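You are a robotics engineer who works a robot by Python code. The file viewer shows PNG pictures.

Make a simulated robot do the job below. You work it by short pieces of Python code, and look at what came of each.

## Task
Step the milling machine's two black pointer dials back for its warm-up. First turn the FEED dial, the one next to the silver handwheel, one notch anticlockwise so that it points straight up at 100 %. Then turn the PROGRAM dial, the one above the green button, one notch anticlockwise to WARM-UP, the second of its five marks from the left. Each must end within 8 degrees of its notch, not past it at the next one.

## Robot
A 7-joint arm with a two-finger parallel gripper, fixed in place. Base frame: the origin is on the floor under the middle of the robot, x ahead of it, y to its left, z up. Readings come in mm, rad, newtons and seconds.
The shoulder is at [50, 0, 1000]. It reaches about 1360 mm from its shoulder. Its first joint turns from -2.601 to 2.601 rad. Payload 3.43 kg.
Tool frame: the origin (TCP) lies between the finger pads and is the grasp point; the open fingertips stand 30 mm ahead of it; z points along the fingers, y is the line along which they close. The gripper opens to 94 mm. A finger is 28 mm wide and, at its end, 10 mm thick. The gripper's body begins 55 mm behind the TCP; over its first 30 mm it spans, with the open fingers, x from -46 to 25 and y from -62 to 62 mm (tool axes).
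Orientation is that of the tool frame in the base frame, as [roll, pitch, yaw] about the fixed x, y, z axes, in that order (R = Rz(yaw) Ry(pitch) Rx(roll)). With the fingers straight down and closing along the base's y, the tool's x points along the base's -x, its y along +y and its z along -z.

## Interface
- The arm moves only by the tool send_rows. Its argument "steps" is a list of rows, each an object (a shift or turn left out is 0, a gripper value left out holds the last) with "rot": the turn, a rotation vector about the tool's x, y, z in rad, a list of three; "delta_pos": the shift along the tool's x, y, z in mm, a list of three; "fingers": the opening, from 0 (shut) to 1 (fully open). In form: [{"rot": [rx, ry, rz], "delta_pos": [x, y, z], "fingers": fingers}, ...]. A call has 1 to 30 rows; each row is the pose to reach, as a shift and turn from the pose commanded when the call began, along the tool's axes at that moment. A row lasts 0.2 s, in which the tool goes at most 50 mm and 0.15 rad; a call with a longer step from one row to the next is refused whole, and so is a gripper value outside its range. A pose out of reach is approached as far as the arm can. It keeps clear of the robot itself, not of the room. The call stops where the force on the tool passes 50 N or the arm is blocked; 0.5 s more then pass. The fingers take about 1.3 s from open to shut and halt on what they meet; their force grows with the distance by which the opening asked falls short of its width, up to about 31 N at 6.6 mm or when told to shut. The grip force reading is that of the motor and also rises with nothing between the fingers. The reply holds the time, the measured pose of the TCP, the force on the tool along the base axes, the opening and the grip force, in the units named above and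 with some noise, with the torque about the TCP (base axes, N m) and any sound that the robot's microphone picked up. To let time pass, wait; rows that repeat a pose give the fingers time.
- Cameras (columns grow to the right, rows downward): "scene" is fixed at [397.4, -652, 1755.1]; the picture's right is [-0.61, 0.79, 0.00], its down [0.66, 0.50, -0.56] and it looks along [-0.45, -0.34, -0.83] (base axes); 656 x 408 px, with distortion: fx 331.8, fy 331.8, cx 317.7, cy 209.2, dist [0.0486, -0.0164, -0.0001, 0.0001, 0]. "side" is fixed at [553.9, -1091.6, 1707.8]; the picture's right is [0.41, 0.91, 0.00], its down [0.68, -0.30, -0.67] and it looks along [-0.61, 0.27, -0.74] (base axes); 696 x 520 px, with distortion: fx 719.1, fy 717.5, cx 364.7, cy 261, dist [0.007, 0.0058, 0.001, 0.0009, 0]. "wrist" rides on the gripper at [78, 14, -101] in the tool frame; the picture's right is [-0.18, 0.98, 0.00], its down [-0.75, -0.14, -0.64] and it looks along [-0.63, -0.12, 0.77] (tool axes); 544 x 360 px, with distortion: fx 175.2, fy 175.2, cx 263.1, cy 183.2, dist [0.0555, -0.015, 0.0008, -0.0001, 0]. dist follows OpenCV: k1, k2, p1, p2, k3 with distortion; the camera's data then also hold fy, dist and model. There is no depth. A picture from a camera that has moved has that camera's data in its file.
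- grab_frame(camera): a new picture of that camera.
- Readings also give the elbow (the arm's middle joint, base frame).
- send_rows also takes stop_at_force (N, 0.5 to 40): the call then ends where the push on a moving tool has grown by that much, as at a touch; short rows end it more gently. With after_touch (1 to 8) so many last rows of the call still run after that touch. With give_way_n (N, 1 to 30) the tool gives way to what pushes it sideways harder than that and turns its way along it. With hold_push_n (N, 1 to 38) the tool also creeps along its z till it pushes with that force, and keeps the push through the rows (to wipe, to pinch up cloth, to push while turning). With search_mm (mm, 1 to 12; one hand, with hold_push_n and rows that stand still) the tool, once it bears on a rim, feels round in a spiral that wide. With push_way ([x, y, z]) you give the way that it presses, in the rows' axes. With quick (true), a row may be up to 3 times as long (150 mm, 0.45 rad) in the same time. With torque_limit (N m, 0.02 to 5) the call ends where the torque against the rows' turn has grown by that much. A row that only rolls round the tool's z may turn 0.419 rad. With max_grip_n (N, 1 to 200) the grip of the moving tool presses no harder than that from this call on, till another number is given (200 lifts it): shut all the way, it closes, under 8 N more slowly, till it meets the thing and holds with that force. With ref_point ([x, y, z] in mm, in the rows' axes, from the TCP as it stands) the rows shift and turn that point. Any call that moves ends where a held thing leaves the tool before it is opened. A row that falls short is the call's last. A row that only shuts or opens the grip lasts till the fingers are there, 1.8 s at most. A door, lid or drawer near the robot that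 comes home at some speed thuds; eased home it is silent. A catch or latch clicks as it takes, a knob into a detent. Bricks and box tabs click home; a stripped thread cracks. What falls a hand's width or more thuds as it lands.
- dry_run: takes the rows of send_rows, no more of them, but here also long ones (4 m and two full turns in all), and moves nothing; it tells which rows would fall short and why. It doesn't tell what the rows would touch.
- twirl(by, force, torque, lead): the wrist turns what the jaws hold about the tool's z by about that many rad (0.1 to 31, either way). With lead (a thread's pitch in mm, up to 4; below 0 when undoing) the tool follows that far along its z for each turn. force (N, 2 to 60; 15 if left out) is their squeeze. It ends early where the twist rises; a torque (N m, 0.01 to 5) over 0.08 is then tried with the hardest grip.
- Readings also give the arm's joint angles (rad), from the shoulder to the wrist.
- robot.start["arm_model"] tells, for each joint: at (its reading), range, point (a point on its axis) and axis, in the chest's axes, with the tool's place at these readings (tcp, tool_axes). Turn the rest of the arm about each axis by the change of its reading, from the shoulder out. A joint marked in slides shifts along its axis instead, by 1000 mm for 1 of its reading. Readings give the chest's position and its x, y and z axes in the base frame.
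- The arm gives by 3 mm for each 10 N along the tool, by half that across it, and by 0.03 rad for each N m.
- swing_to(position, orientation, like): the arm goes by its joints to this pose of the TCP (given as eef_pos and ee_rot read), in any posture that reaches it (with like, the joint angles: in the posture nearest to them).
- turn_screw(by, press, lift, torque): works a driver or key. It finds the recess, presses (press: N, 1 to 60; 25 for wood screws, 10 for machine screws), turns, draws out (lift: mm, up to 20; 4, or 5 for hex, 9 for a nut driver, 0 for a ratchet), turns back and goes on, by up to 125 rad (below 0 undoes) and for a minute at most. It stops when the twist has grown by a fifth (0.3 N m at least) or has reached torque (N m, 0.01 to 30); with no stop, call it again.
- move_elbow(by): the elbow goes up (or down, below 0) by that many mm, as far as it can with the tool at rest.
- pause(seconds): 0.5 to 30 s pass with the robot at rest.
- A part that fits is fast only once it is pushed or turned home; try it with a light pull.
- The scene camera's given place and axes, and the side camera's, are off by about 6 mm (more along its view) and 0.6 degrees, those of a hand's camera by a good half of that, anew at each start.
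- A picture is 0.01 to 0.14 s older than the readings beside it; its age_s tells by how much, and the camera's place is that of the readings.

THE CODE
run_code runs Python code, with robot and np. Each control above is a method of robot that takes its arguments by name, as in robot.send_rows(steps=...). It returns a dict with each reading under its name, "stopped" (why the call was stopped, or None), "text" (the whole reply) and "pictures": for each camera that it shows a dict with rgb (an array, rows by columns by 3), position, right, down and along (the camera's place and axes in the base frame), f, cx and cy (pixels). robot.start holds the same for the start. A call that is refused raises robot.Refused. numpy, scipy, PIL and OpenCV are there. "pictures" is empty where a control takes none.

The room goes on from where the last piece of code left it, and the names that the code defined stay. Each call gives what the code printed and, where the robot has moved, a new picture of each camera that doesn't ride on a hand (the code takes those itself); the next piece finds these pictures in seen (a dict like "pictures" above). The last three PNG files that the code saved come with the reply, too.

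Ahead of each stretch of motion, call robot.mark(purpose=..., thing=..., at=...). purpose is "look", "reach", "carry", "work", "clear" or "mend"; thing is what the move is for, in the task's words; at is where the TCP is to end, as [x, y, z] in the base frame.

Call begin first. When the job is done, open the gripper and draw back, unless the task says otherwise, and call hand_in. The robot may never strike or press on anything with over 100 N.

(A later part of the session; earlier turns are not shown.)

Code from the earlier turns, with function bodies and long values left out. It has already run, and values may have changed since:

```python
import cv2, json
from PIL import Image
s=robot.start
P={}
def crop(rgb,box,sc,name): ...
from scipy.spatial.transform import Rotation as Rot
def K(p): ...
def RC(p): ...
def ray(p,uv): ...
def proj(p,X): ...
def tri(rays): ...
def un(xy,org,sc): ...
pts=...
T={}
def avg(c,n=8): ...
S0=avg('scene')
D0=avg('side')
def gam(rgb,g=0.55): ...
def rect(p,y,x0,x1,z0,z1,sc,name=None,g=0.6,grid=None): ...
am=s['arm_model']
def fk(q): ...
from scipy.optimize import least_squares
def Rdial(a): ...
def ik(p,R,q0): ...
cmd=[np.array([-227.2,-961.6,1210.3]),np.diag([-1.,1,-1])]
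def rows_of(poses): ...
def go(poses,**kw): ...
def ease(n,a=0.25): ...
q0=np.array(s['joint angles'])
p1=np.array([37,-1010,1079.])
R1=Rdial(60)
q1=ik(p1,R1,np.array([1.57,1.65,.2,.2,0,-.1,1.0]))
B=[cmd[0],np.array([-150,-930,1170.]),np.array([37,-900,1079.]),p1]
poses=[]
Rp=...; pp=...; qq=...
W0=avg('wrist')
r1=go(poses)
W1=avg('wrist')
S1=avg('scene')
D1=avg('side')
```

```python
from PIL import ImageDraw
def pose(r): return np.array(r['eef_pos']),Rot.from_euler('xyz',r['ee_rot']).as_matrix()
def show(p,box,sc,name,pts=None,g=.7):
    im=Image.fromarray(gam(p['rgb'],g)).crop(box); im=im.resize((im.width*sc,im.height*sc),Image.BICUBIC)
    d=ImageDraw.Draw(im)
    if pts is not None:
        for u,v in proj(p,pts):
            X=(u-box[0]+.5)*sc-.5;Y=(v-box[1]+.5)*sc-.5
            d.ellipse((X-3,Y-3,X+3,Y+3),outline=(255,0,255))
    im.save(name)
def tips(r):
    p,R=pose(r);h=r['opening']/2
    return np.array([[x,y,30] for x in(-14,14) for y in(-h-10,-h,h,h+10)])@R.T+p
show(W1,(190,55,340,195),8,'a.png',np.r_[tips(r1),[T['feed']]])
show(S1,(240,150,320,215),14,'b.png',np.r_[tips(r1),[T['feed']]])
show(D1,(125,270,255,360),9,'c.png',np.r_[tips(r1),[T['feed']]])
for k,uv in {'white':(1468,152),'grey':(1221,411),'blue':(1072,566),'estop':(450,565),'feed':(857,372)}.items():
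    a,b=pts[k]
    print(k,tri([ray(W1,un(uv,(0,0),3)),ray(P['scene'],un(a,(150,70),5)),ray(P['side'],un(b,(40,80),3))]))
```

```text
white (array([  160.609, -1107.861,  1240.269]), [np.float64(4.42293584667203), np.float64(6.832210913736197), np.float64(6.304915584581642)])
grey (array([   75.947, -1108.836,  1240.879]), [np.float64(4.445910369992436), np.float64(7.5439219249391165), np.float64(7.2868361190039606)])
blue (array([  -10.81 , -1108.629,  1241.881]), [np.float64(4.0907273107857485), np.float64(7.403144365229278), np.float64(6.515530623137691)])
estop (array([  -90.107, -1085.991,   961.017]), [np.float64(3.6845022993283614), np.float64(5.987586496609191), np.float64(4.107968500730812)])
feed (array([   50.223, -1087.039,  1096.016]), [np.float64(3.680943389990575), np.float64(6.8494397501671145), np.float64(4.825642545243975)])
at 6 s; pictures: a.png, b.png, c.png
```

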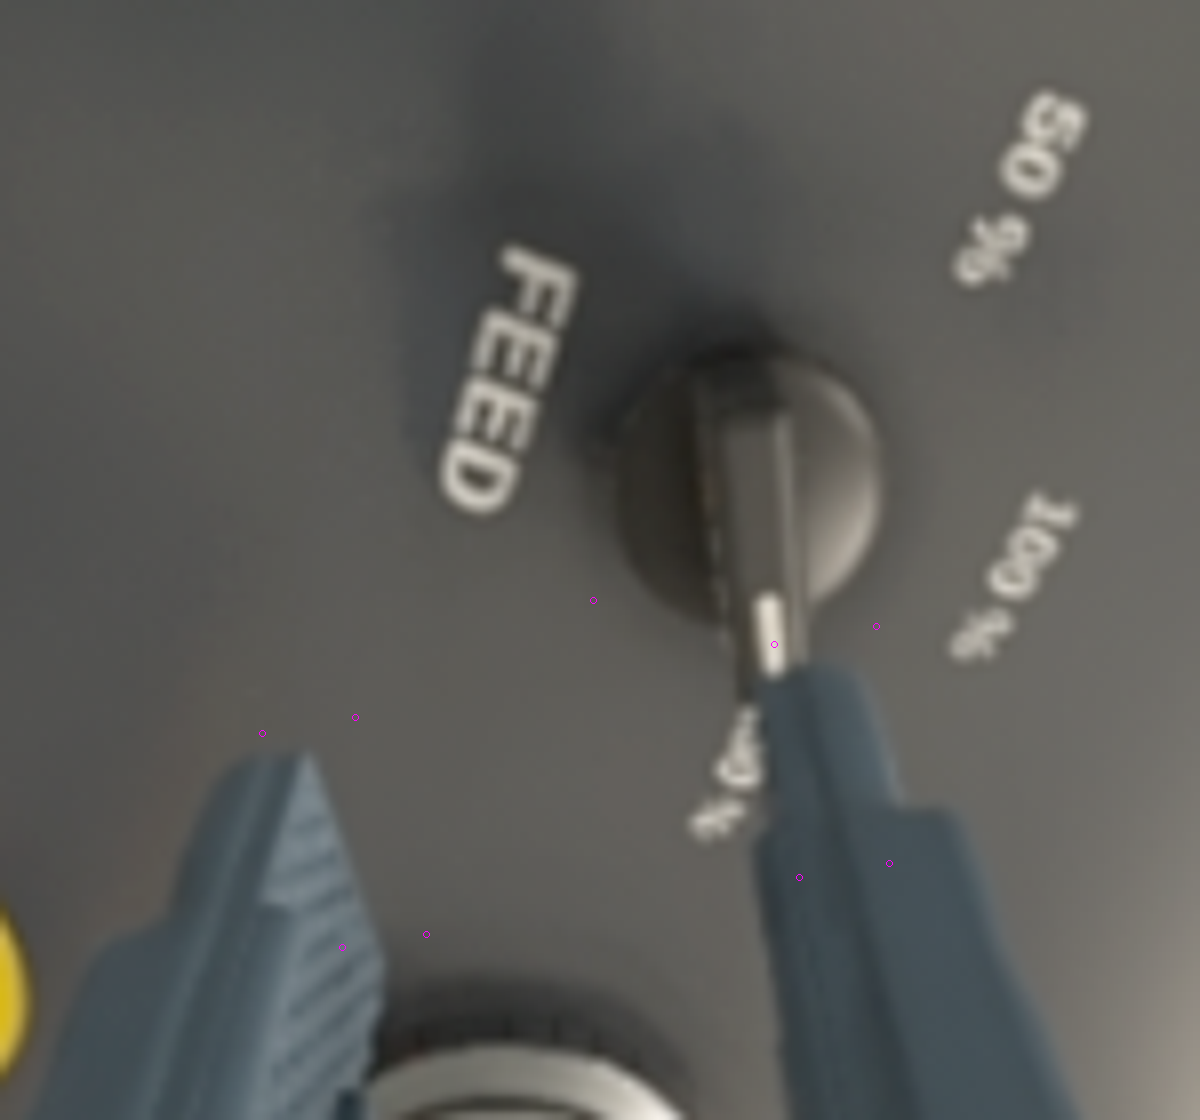

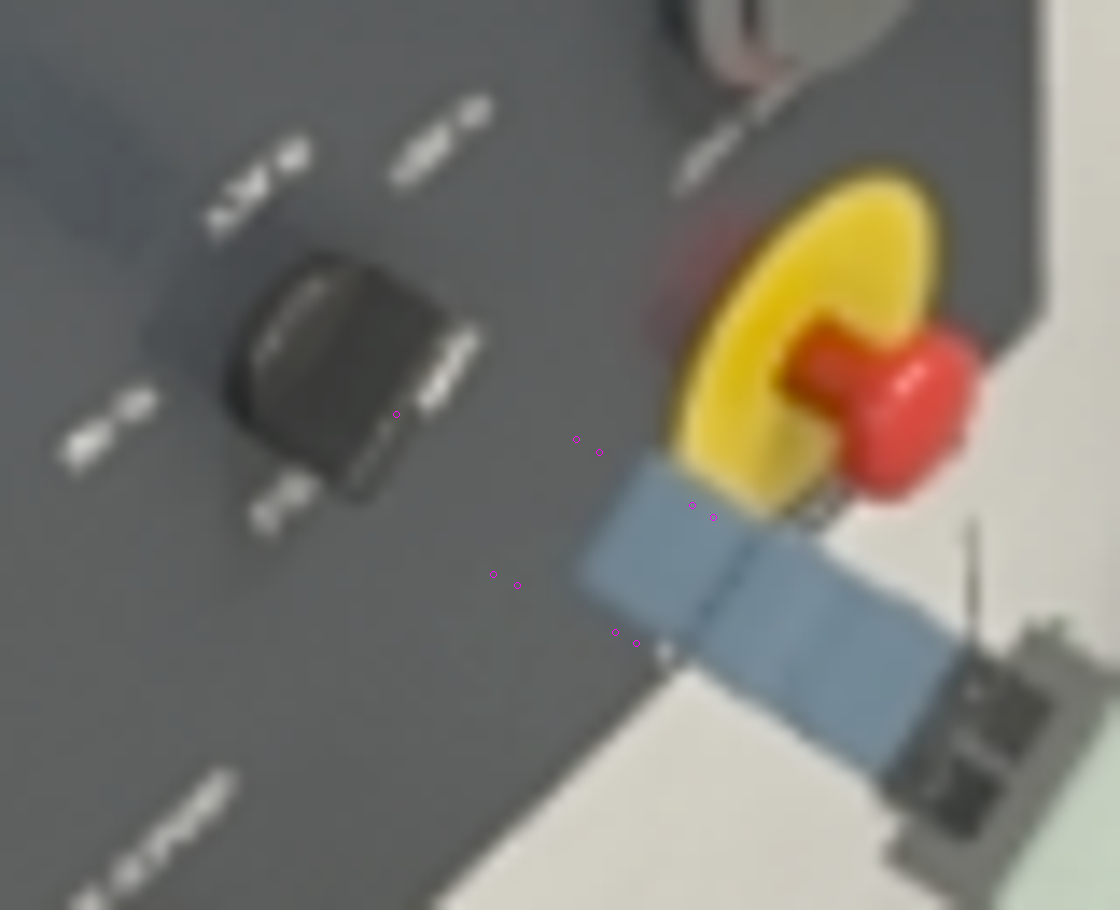

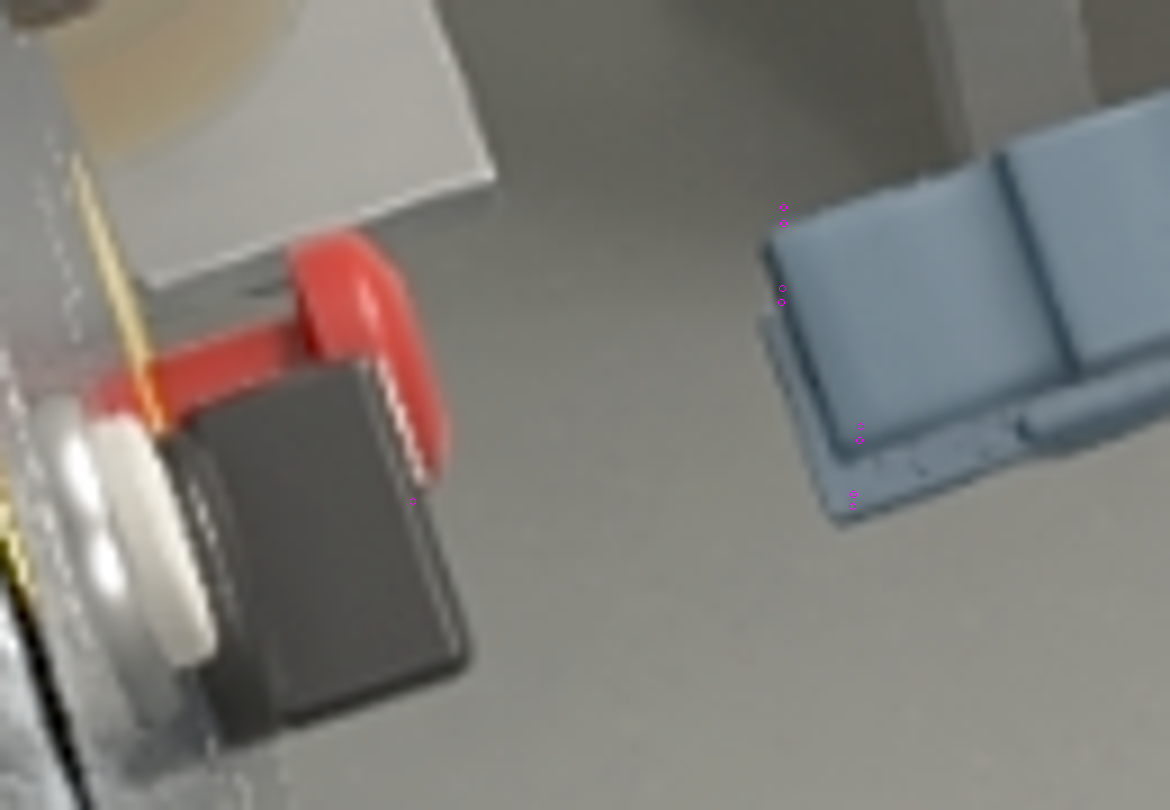

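```python
show(W0,(150,110,390,250),6,'a.png',tips(s))
show(S0,(335,65,420,140),14,'b.png',tips(s))
show(D0,(125,0,265,120),9,'c.png',tips(s))
```

```text
at 6 s; pictures: a.png, b.png, c.png
```

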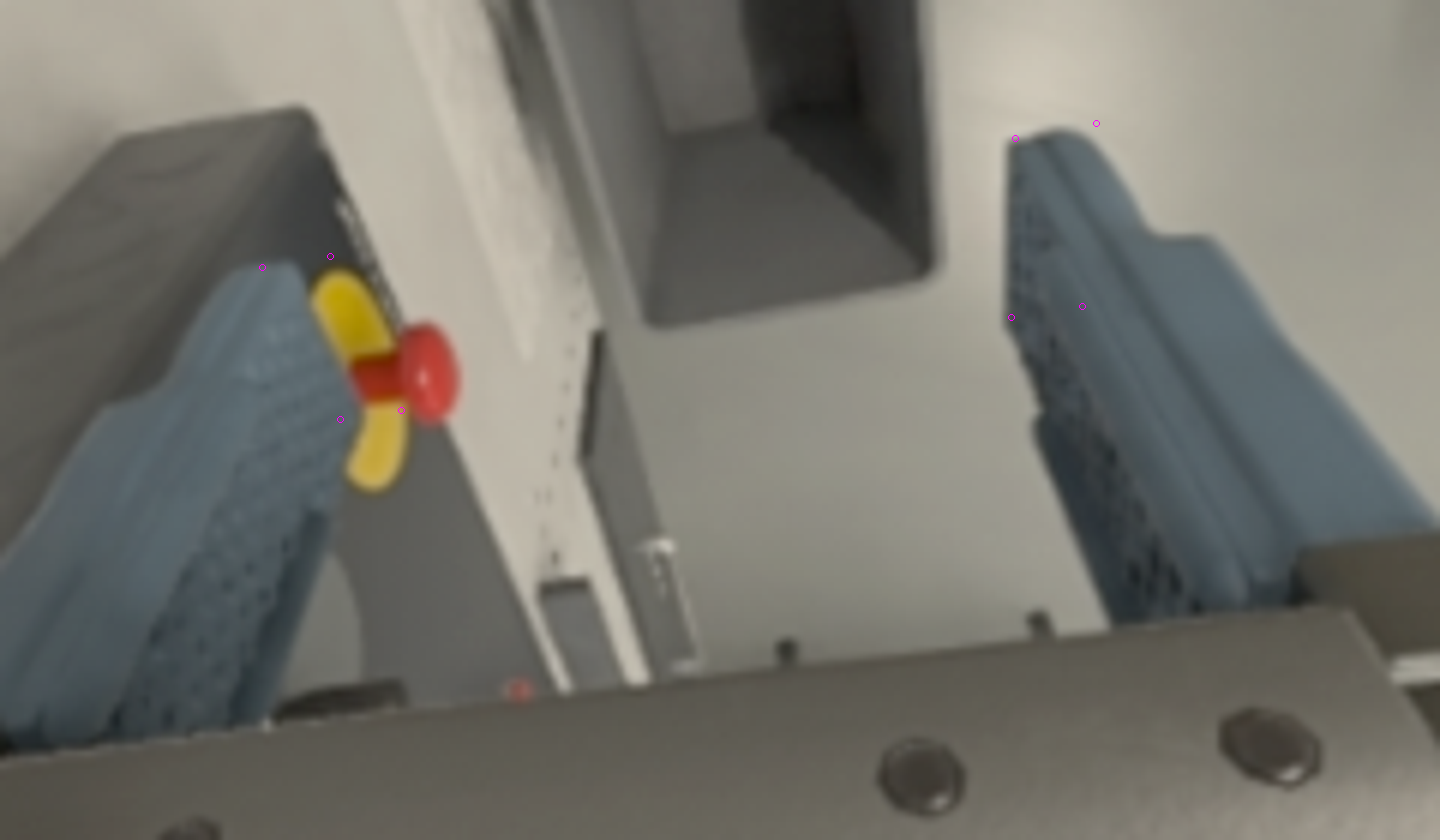

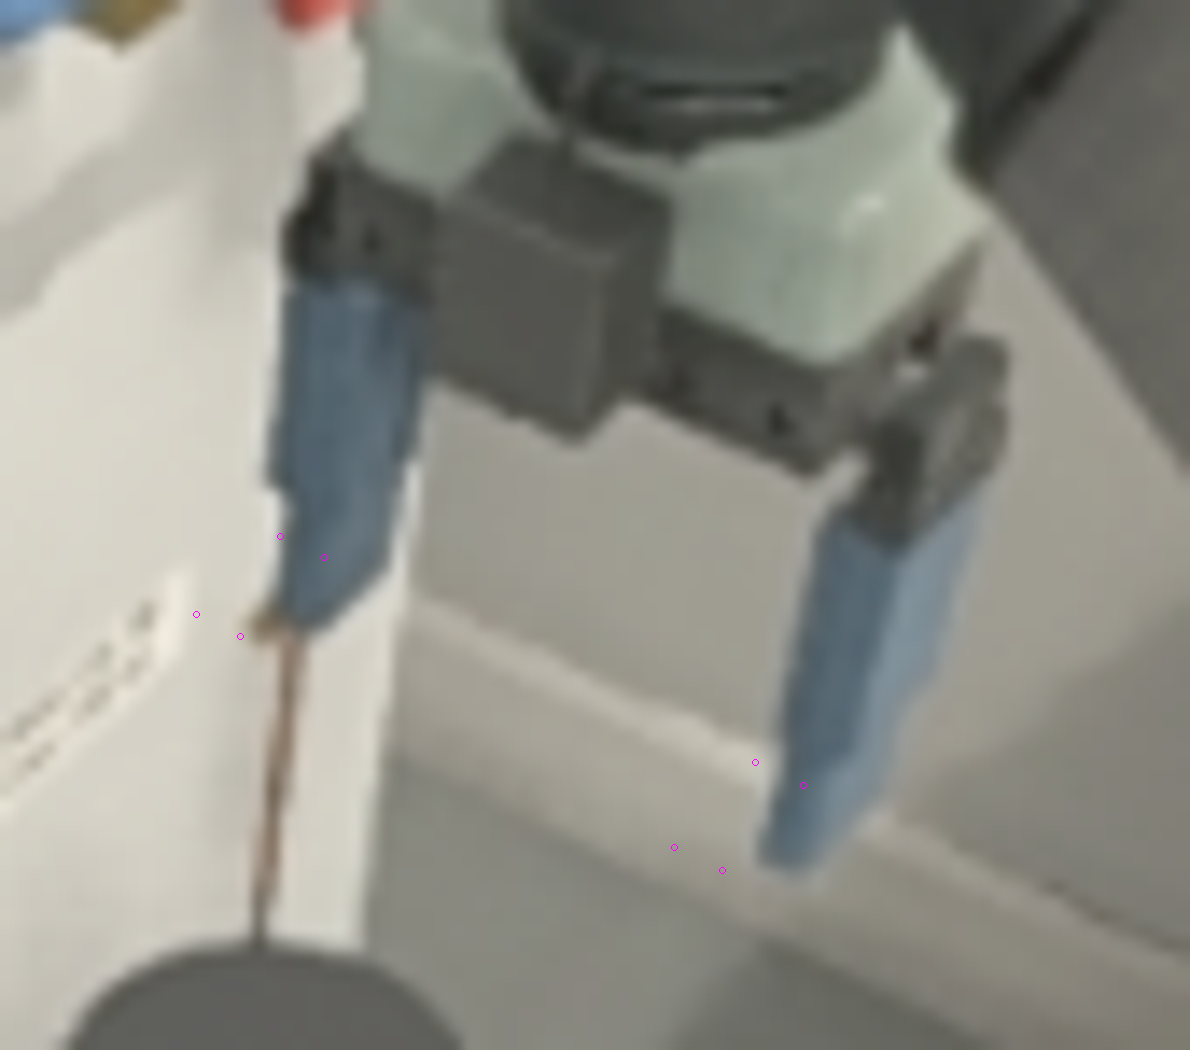

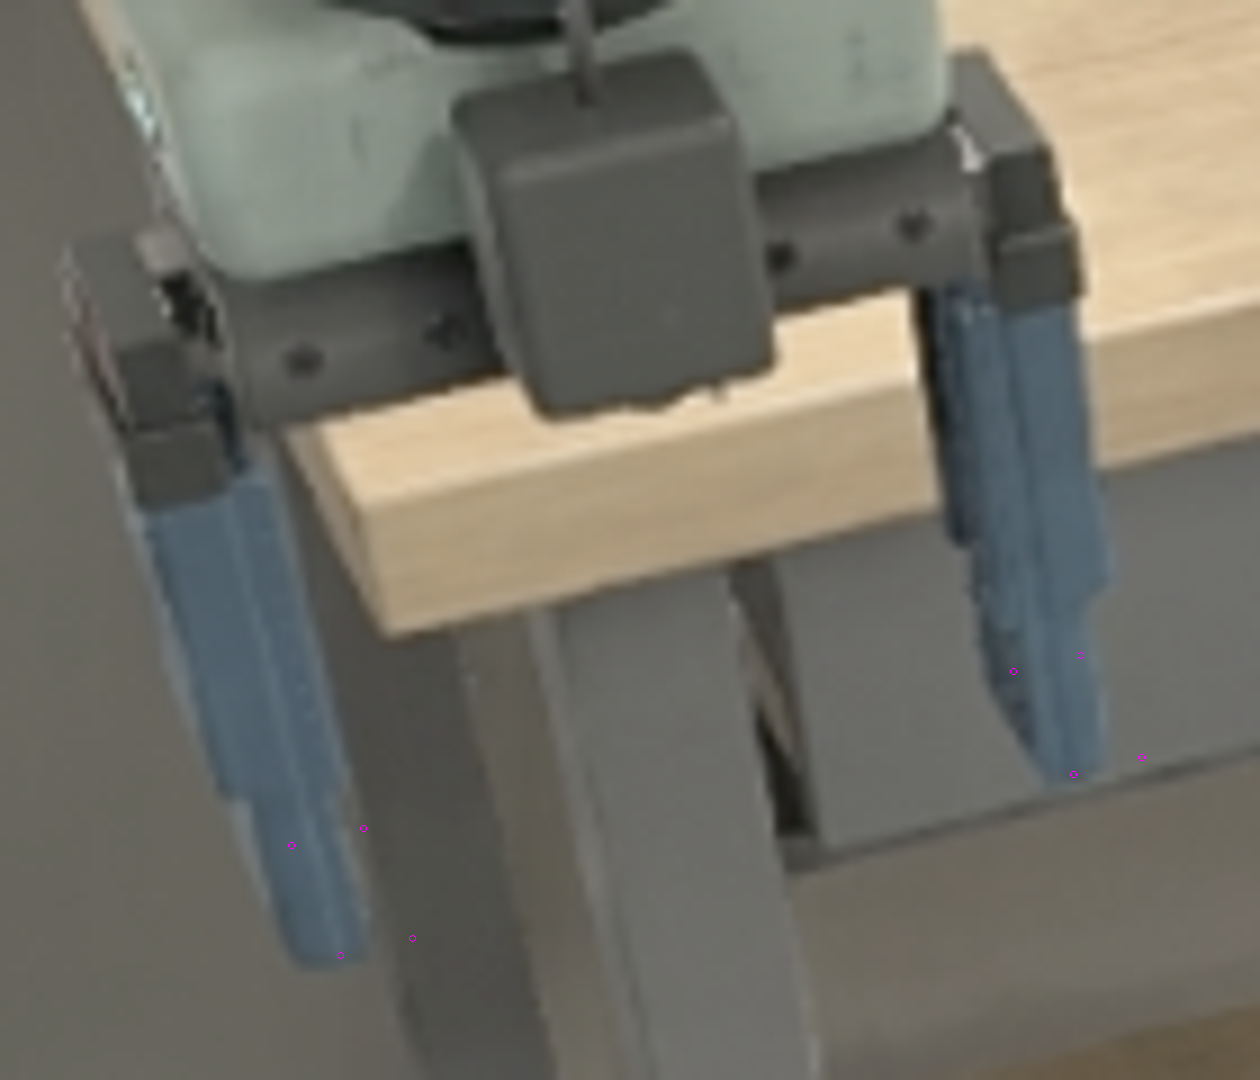

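```python
rect(W1,-1120,230,-170,1310,880,3,'a.png',g=.9)
rect(S1,-1125,220,-180,1295,865,3,'b.png',g=.9)
show(D1,(70,170,200,360),7,'c.png')
```

```text
at 6 s; pictures: a.png, b.png, c.png
```

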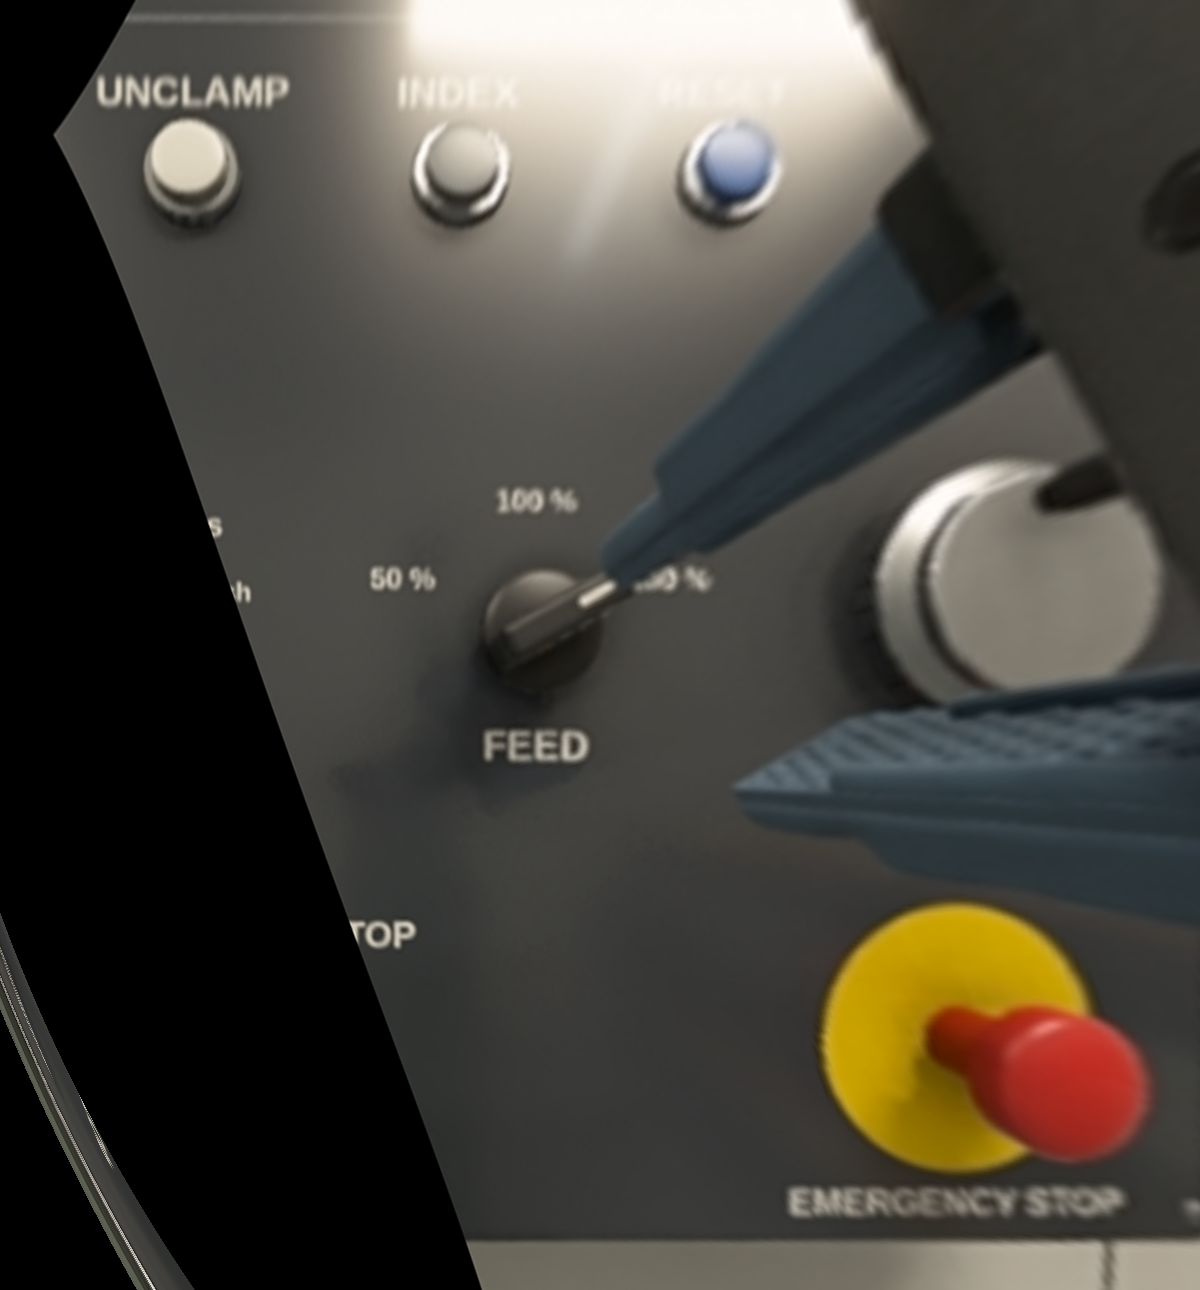

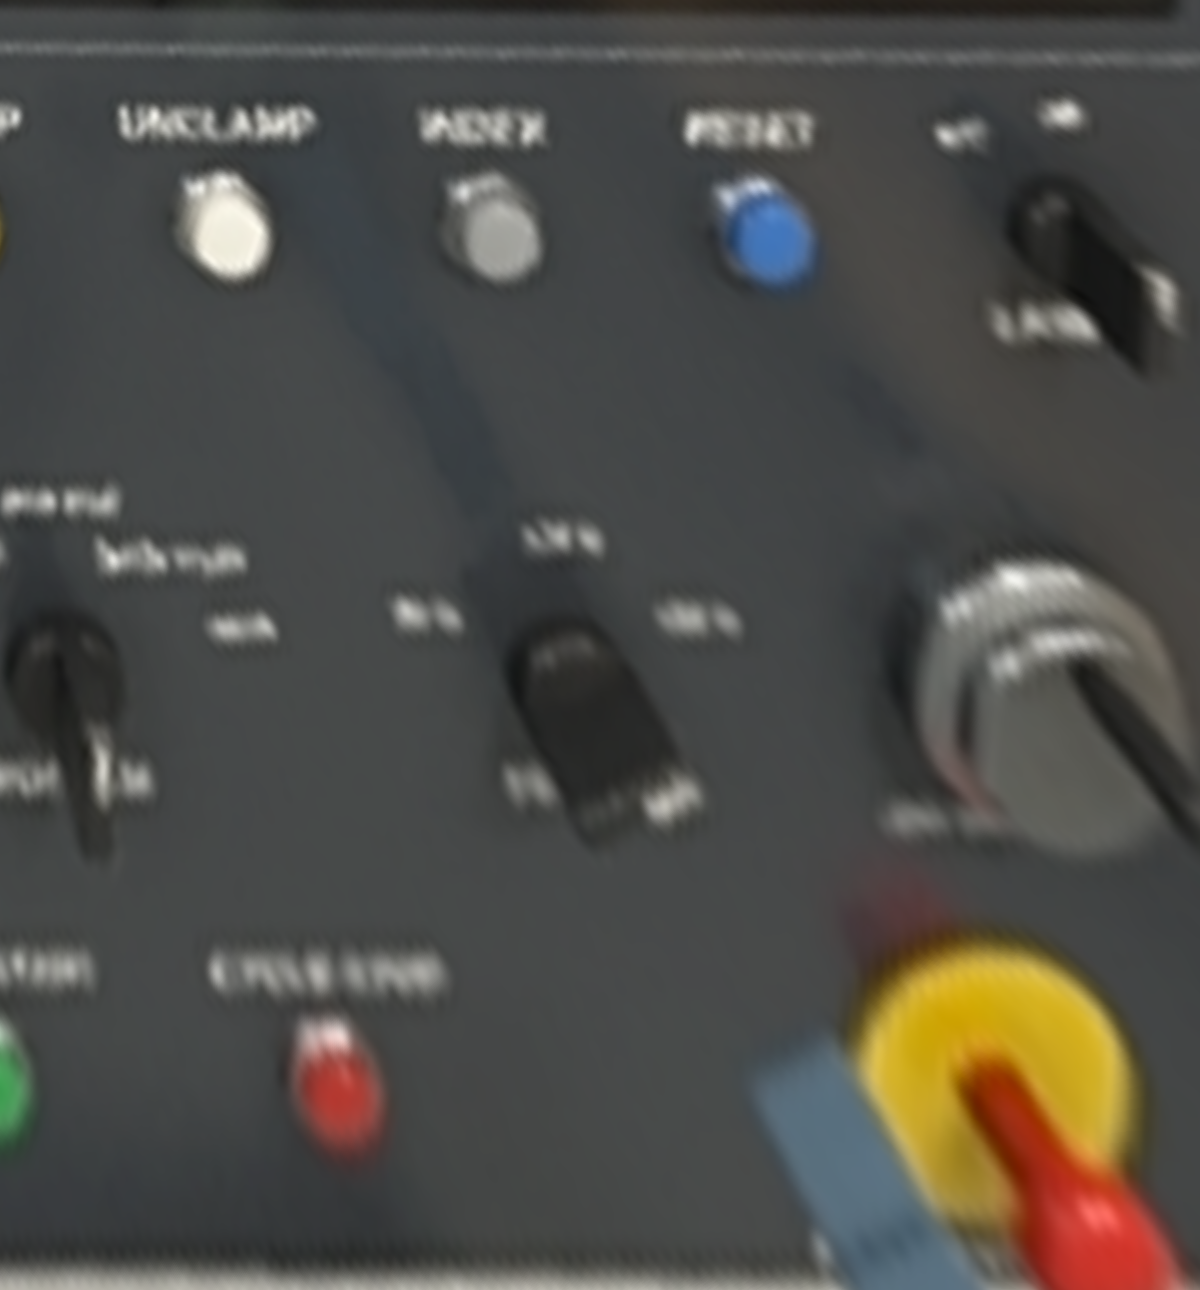

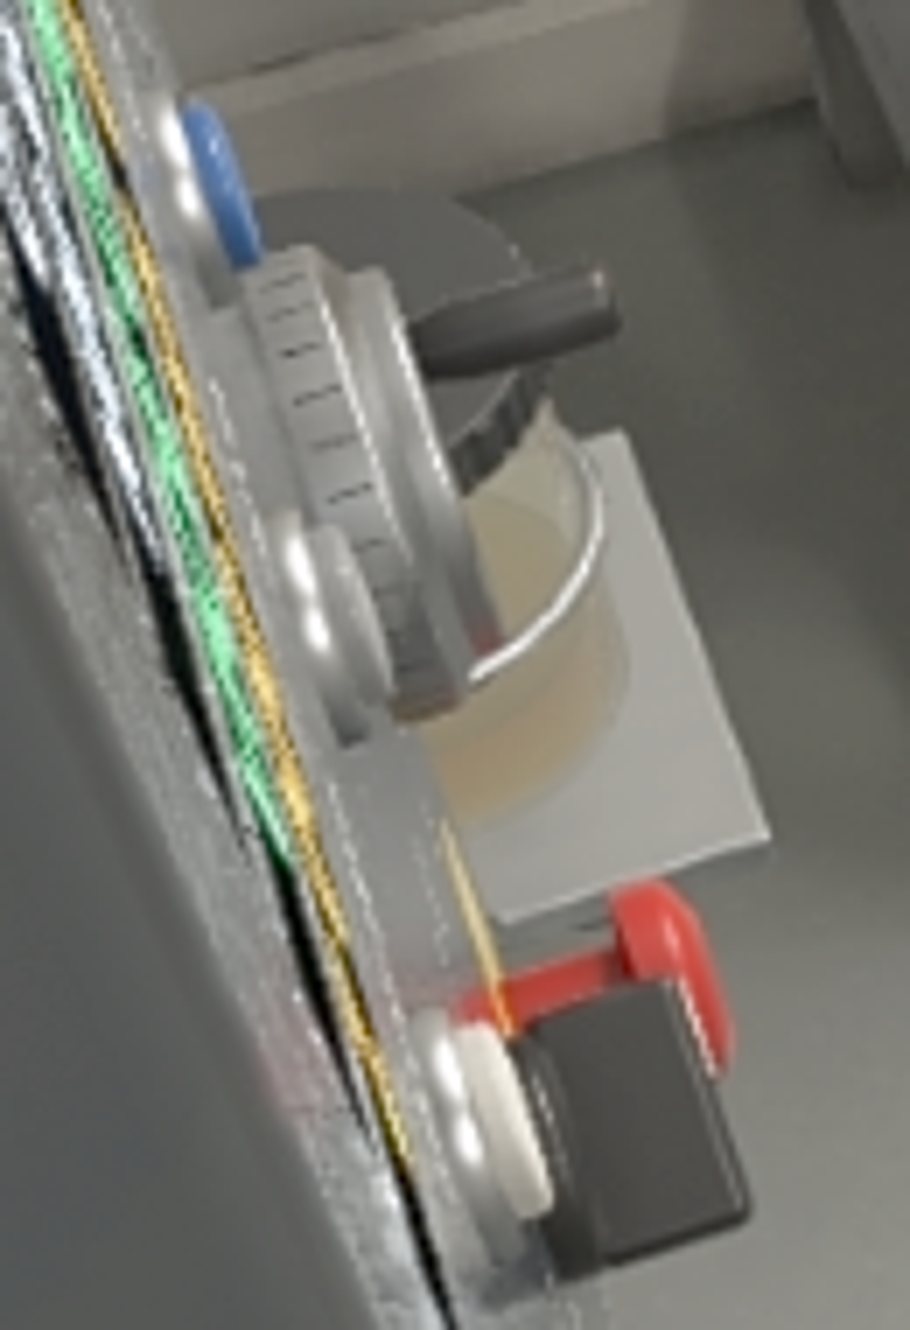

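```python
def unr(p,xy,y,x0,z0,sc): return tuple(proj(p,[x0-xy[0]/sc,y,z0-xy[1]/sc])[0])
def meanread(n=10):
    rs=[robot.grab_frame(camera='wrist') for i in range(n)]
    return rs
rr=meanread(3);print(rr[0].keys(), rr[0]['text'])
views={'S':(S0,'scene',None),'D':(D0,'side',None),'W0':(W0,'wrist',0),'W1':(W1,'wrist',1)}
reads={0:s,1:r1}
obs=[] # view, name, uv, sigma
for k,xy in {'Lun':(193,92),'Lin':(458,93),'Lre':(722,94),'L100':(537,501),'L50':(403,579),'white':(188,156),'grey':(463,160),'blue':(736,160),'fmark':(581,602),'disc':(956,1038),'estop':(1070,1084),'Lstop':(416,935),'Lwash':(250,592),'Lends':(222,524),'fbase':(543,628)}.items():
    obs.append(('W1',k,unr(W1,xy,-1120,230,1310,3),0.8))
for k,xy in {'Lun':(217,124),'Lin':(484,127),'Lre':(750,130),'L100':(564,539),'L50':(426,615),'white':(233,239),'grey':(502,241),'blue':(774,243),'disc':(997,1085),'Lstop':(445,974),'Lwash':(275,628),'Lends':(245,558),'Lone':(60,500)}.items():
    obs.append(('S',k,unr(S1,xy,-1125,220,1295,3),0.4))
def add(v,org,sc,d,sg):
    for k,xy in d.items(): obs.append((v,k,un(xy,org,sc),sg))
add('D',(70,170),7,{'blue':(232,183),'grey':(360,613),'white':(520,1118),'estop':(686,980),'fmark':(712,1068),'feed':(716,1094)},.7)
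add('D',(110,280),5,{'yellow':(298,679),'prog':(528,878)},.8)
add('S',(180,140),9,{'yellow':(20,427),'prog':(383,737)},.6)
add('S',(240,150),14,{'fmark':(427,406),'estop':(910,412),'feed':(412,418)},.5)
add('W0',(150,110),6,{'estop':(430,373)},.7)
add('W0',(150,110),6,{('f',0,1,-1,0):(297,262),('f',0,-1,-1,0):(361,415),('f',0,1,1,0):(1010,143),('f',0,-1,1,0):(1007,325)},.6)
add('W1',(190,55),8,{('f',1,1,-1,0):(308,750),('f',1,-1,-1,0):(387,965),('f',1,1,1,0):(752,678)},.7)
add('S',(335,65),14,{('f',0,-1,-1,0):(312,636),('f',0,1,-1,0):(388,568),('f',0,-1,1,0):(757,860),('s',0,-1,-1,1):(372,242),('s',0,-1,1,0):(680,383),('s',0,-1,1,1):(780,420)},.5)
add('D',(125,0),9,{('f',0,-1,-1,0):(371,955),('f',0,-1,1,0):(1045,787),('f',0,1,1,0):(985,685),('s',0,-1,-1,1):(302,360),('s',0,-1,-1,0):(445,331),('s',0,-1,1,0):(781,257),('s',0,-1,1,1):(913,226)},.6)
add('D',(125,270),9,{('f',1,-1,-1,0):(759,318),('f',1,1,-1,0):(835,515),('f',1,1,1,0):(842,462),('f',1,-1,1,0):(762,248)},.7)
add('S',(240,150),14,{('f',1,-1,1,8):(652,450),('f',1,1,1,8):(575,580)},.6)
add('W1',(0,0),3,{('s',1,1,-1,1):(398,775),('s',1,1,-1,0):(540,757),('s',1,1,1,0):(911,718),('s',1,1,1,1):(1086,703)},.7)
par={'scene':(np.zeros(6),[6,6,9,.01,.01,.01]),'side':(np.zeros(6),[6,6,9,.01,.01,.01]),'wrist':(np.zeros(6),[3,3,4,.006,.006,.006]),
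 'fing':([14,30,0.5],[1,1,1]),'scr':([22,-65,22,40],[5,10,10,10]),'pan':([-1122,0],[50,.02]),'but':([10,1240],[20,50]),'dial':([34,1095,8,60,4.5],[10,50,2,1,3]),
 'p0':(np.zeros(6),[.5,.5,.5,.002,.002,.002]),'p1':(np.zeros(6),[.5,.5,.5,.002,.002,.002]),
 'feed':([50],[99]),'prog':([215],[99]),'estop':([-90,-1086,960],[99]*3),'disc':([-90,-1120,960],[99]*3)}
for k in ['white','grey','blue','yellow']: par[k]=([T[k][0]],[99])
for k,v in {'Lun':(165,1280),'Lin':(77,1280),'Lre':(-10,1280),'L50':(95,1117),'Lstop':(90,1000),'Lwash':(147,1112),'Lends':(156,1135)}.items(): par[k]=(v,[99,99])
par['L100']=([1143],[99]);par['Lone']=([1153],[99])
def unpack(x):
    o={};i=0
    for k,(m,sg) in par.items():
        n=len(m);o[k]=np.array(m,float)+x[i:i+n]*np.array(sg);i+=n
    return o
def tpose(o,i):
    p,R=pose(reads[i]);d=o['p%d'%i];return p+d[:3],Rot.from_rotvec(d[3:]).as_matrix()@R
def fixcam(o,p,c,i=None):
    d=o[c];M=RC(p).T; q=dict(p); pos=p['position']+M@d[:3]; M=M@Rot.from_rotvec(d[3:]).as_matrix()
    if i is not None:
        e=o['p%d'%i];E=Rot.from_rotvec(e[3:]).as_matrix();t=np.array(reads[i]['eef_pos']);pos=t+e[:3]+E@(pos-t);M=E@M
    q['position']=pos;q['right'],q['down'],q['along']=M.T;return q
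def onp(o,x,z,h=0): 
    a=o['pan'][1]; return np.array([x-h*a,o['pan'][0]+a*(x-50)+h,z])
extra={}
def point(o,k):
    if k in extra: return extra[k](o)
    if isinstance(k,tuple):
        p,R=tpose(o,k[1])
        if k[0]=='f': f=o['fing']; return p+R@[k[2]*f[0],k[3]*(reads[k[1]]['opening']/2+f[2]+k[4]),f[1]]
        f=o['scr']; return p+R@[k[2]*f[0],k[3]*f[2+k[4]],f[1]]
    d=o['dial']
    if k in('feed','prog'): return onp(o,o[k][0],d[1],d[0])
    if k=='fbase': return onp(o,o['feed'][0],d[1],d[2])
    if k=='fmark': a=np.radians(d[3]); return onp(o,o['feed'][0]-d[4]*np.sin(a),d[1]+d[4]*np.cos(a),d[0])
    if k=='L100': return onp(o,o['feed'][0],o[k][0])
    if k=='Lone': return onp(o,o['prog'][0],o[k][0])
    if k[0]=='L': return onp(o,*o[k])
    if len(o[k])==1: return onp(o,o[k][0],o['but'][1],o['but'][0])
    return o[k]
def solve():
    n=sum(len(m) for m,_ in par.values())
    def f(x):
        o=unpack(x);C={v:fixcam(o,*a) for v,a in views.items()}
        return np.r_[np.concatenate([(proj(C[v],point(o,k))[0]-uv)/sg for v,k,uv,sg in obs]),x]
    r=least_squares(f,np.zeros(n),x_scale='jac');o=unpack(r.x)
    sd=unpack(np.sqrt(np.diag(np.linalg.inv(r.jac.T@r.jac))));z=unpack(np.zeros(n))
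    for k in o: 
        if k[0]!='L': print(k,o[k],'+-',sd[k]-z[k])
    for j,(v,k,uv,sg) in enumerate(obs):
        e=r.fun[2*j:2*j+2]
        if np.abs(e).max()>1.5: print('res',v,k,e*sg)
    print('cost',r.cost,len(obs));return o
O=solve();print(point(O,'feed'),point(O,'prog'))
```

```text
dict_keys(['stopped', 'text', 'taken', 'pictures']) taken
scene [-7.895 -0.198 -0.585  0.002 -0.005 -0.003] +- [3.317 2.886 2.71  0.003 0.004 0.003]
side [-1.299 -7.608 -1.533 -0.006  0.005  0.004] +- [2.649 2.431 2.814 0.003 0.003 0.003]
wrist [ 3.521 -2.863  3.594 -0.004 -0.001 -0.003] +- [0.34  0.731 0.902 0.003 0.002 0.002]
fing [13.506 29.834  0.993] +- [0.192 0.681 0.243]
scr [ 23.833 -64.8    21.457  39.182] +- [0.687 0.92  0.244 0.368]
pan [-1116.575    -0.005] +- [0.879 0.003]
but [   7.345 1245.75 ] +- [0.501 0.883]
dial [  29.613 1100.512    7.619   60.022    4.142] +- [0.636 0.753 1.637 0.998 0.685]
p0 [-0.025  0.027 -0.066  0.     0.001  0.   ] +- [0.489 0.477 0.483 0.002 0.002 0.002]
p1 [ 0.026  0.009  0.023 -0.     0.     0.001] +- [0.484 0.475 0.485 0.002 0.002 0.002]
feed [53.713] +- [0.754]
prog [214.486] +- [1.128]
estop [  -80.812 -1085.074   971.375] +- [1.095 1.029 1.214]
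disc [  -82.704 -1116.877   970.217] +- [2.14  2.255 1.877]
white [163.931] +- [1.039]
grey [78.697] +- [0.943]
blue [-6.455] +- [0.963]
yellow [249.454] +- [1.292]
res W0 ('f', 0, 1, -1, 0) [-0.976  1.75 ]
res W0 ('f', 0, -1, -1, 0) [0.791 1.374]
res W0 ('f', 0, 1, 1, 0) [-0.477  1.558]
res W1 ('f', 1, 1, -1, 0) [ 0.088 -1.406]
res W1 ('f', 1, -1, -1, 0) [-0.48  -1.788]
res W1 ('f', 1, 1, 1, 0) [ 0.585 -1.852]
cost 41.23941955019867 72
[   53.86  -1086.981  1100.512] [  214.633 -1087.778  1100.512]
at 6 s; pictures: none, as the robot has not moved
```

```python
for W,r in((W0,s),(W1,r1)):
    p,R=pose(r);print(R.T@(W['position']-p),(RC(W)@R).ravel())
    a,b,_=fk(r['joint angles']);print(a-p,Rot.from_matrix(b@R.T).as_rotvec())
    print(b.T@(W['position']-a))
Image.fromarray(np.vstack([cv2.resize(gam(W['rgb'])[120:300,70:440],None,fx=4,fy=4,interpolation=cv2.INTER_CUBIC) for W in (W0,W1)])).save('a.png')
```

```text
[  78.891   15.106 -100.385] [-0.184  0.983 -0.    -0.754 -0.142 -0.642 -0.631 -0.118  0.767]
[-0.214  0.905 -0.332] [ 0.     0.001 -0.001]
[  78.797   14.187 -100.624]
[  76.815   14.464 -101.47 ] [-0.183  0.983 -0.    -0.753 -0.14  -0.642 -0.631 -0.118  0.766]
[-0.361  0.766  0.704] [-0.002 -0.    -0.001]
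[  77.326   14.122 -100.81 ]
at 6 s; pictures: a.png
```

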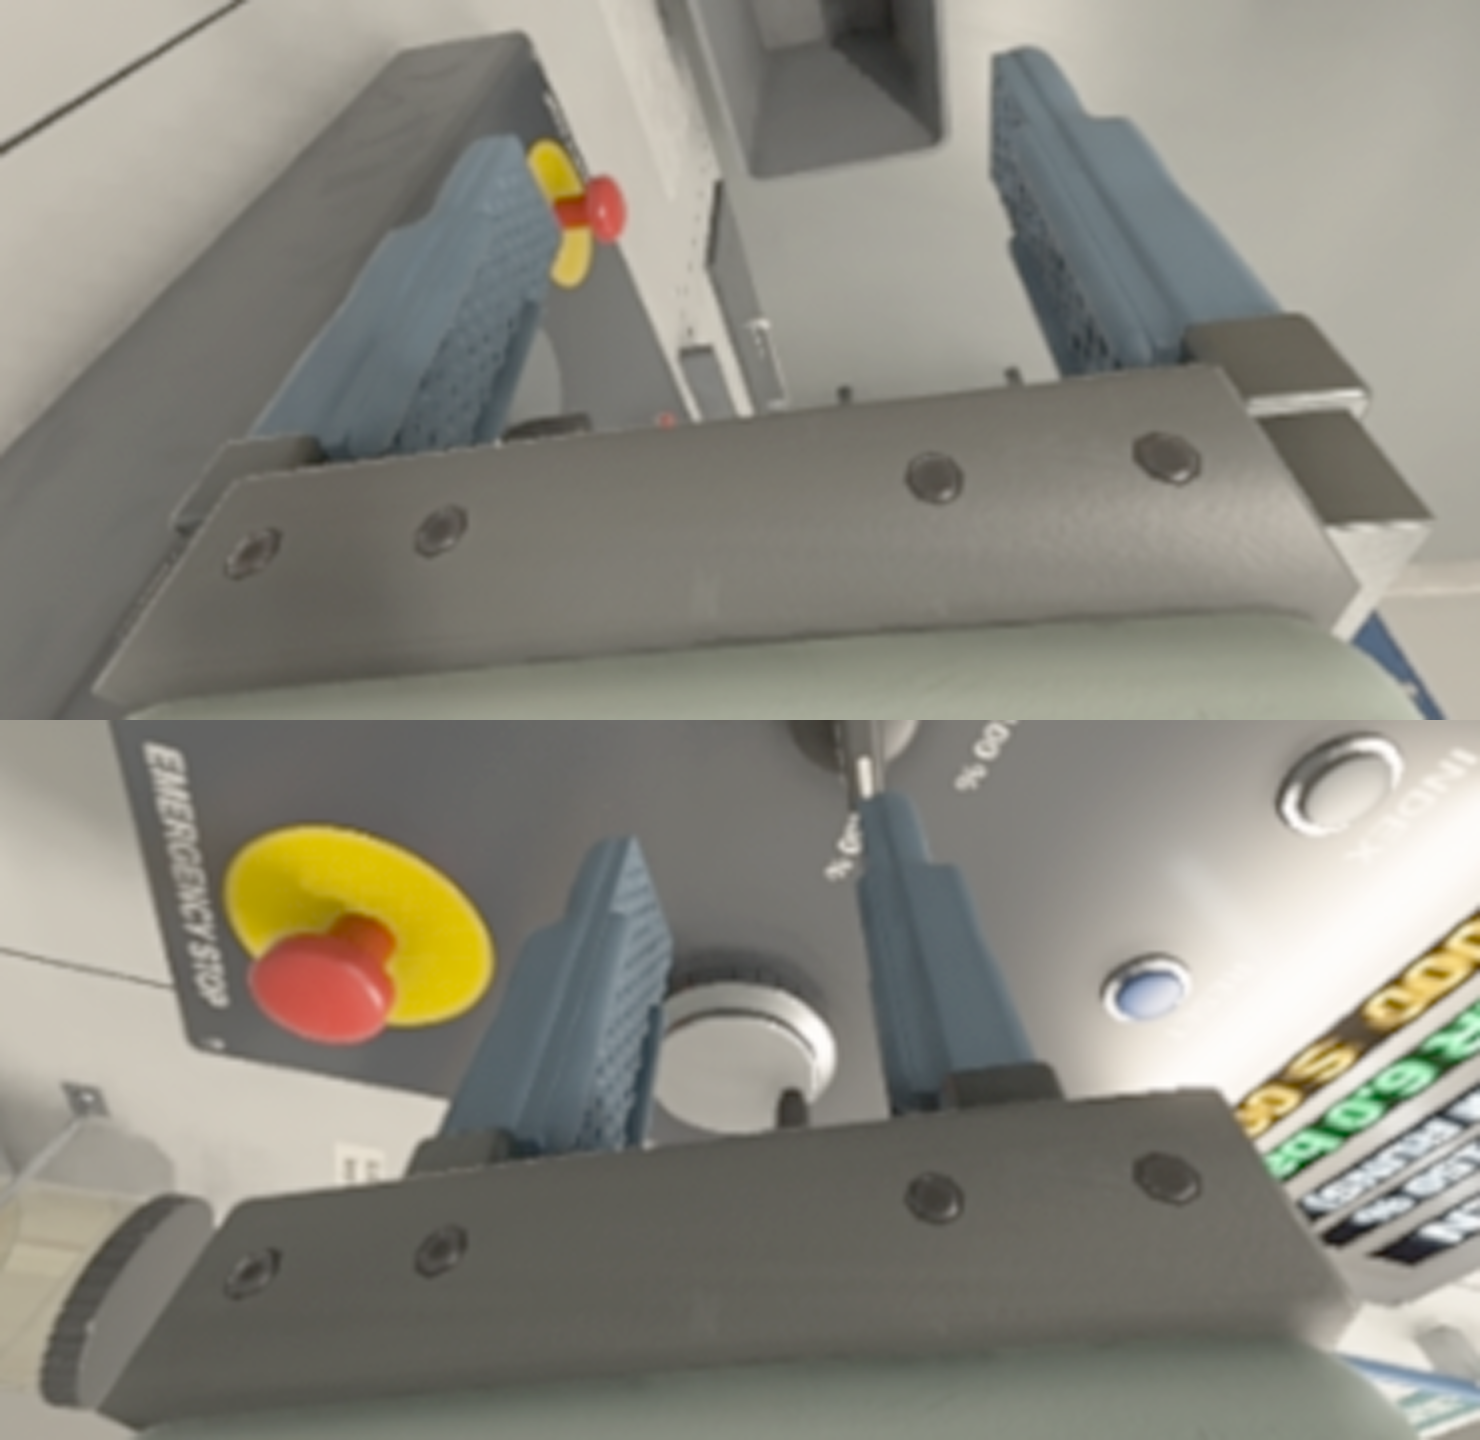

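```python
CT=Rot.from_matrix((RC(W1)@pose(r1)[1]+RC(W0)@pose(s)[1]).T/2).as_matrix(); CP=np.array([78,14.3,-100.8])
def pose2(r):
    p,R=pose(r);a,b,_=fk(r['joint angles']);return (p+a)/2,Rot.from_matrix((R+b)/2).as_matrix()
def tpose(o,i):
    p,R=pose2(reads[i]);d=o.get('p%d'%i,np.zeros(6));return p+d[:3],Rot.from_rotvec(d[3:]).as_matrix()@R
def fixcam(o,p,c,i=None):
    d=o[c];q=dict(p)
    if i is None: M=RC(p).T;pos=p['position']
    else: t,R=tpose(o,i);M=R@CT;pos=t+R@CP
    q['position']=pos+M@d[:3];q['right'],q['down'],q['along']=(M@Rot.from_rotvec(d[3:]).as_matrix()).T;return q
O=solve();print(point(O,'feed'),point(O,'prog'),tpose(O,1)[0])
```

```text
scene [-7.694  1.72  -0.902  0.003 -0.005 -0.005] +- [3.316 2.885 2.712 0.003 0.004 0.003]
side [ 0.423 -5.235  0.831 -0.003  0.004  0.003] +- [2.638 2.42  2.821 0.003 0.003 0.003]
wrist [ 3.577 -2.217  2.924 -0.002  0.002 -0.003] +- [0.34  0.731 0.9   0.003 0.002 0.002]
fing [13.618 29.201  0.928] +- [0.191 0.68  0.243]
scr [ 24.708 -64.842  21.511  39.298] +- [0.688 0.919 0.245 0.368]
pan [-1115.539    -0.003] +- [0.878 0.003]
but [   7.39  1245.816] +- [0.5   0.883]
dial [  29.71  1100.912    7.144   60.036    4.078] +- [0.635 0.752 1.632 0.998 0.684]
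p0 [-0.01  -0.099  0.005  0.     0.     0.   ] +- [0.489 0.477 0.483 0.002 0.002 0.002]
p1 [-0.009  0.12  -0.025 -0.    -0.    -0.   ] +- [0.484 0.475 0.485 0.002 0.002 0.002]
feed [54.667] +- [0.753]
prog [215.132] +- [1.127]
estop [  -79.989 -1084.184   972.158] +- [1.094 1.027 1.21 ]
disc [  -81.832 -1116.292   970.646] +- [2.136 2.252 1.868]
white [165.142] +- [1.038]
grey [79.954] +- [0.942]
blue [-5.216] +- [0.963]
yellow [250.448] +- [1.29]
res W0 ('f', 0, 1, -1, 0) [-0.913  0.105]
cost 18.70584566420598 72
[   54.748 -1085.842  1100.912] [  215.213 -1086.276  1100.912] [   37.11  -1010.297  1079.628]
at 6 s; pictures: none, as the robot has not moved
```

```python
def bez(B,u): return (1-u)**3*B[0]+3*u*(1-u)**2*B[1]+3*u*u*(1-u)*B[2]+u**3*B[3]
pf=np.array([54.7,-1073.3,1100.6])
B=[cmd[0],np.array([54.7,-1022,1100.6]),np.array([54.7,-1040,1100.6]),pf]
poses=[(bez(B,u),R1,0.45-0.17*u) for u in ease(9,.3)]
robot.mark(purpose='reach',thing='FEED dial',at=pf.tolist())
r2=go(poses);reads[2]=r2
W2=avg('wrist');S2=avg('scene');D2=avg('side')
c=fixcam(O,W2,'wrist',2)
mk=np.r_[tips(r2),[point(O,k) for k in['feed','fbase','fmark','L100','L50']]]
show(c,(170,80,350,230),7,'a.png',mk)
rect(c,-1115.5,135,-25,1181,1021,6,'b.png',g=.7)
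show(fixcam(O,D2,'side'),(115,270,255,370),8,'c.png',mk)
```

```text
time: 8.0
eef_pos: [55.1, -1073.6, 1101.5]
ee_rot: [1.573, 0.528, 0.002]
ft_force: [-0.8, 0.4, -0.2]
moment: [-0.01, -0.03, -0.01]
opening: 26.7
grasp_force: 0.2
joint angles: [1.566, 1.686, 0.183, 0.195, -0.038, -0.117, 1.082]
elbow: [55.1, -772.2, 1090.2]
joints allow a turn about the tool's z of: [1.92, -4.189]
chest position: [-0.3, -0.3, 999.5]
chest axes: [[1.0, 0.0, 0.0], [0.0, 1.0, 0.0], [0.0, 0.0, 1.0]]
at 8 s; pictures: scene, side, a.png, b.png, c.png
```

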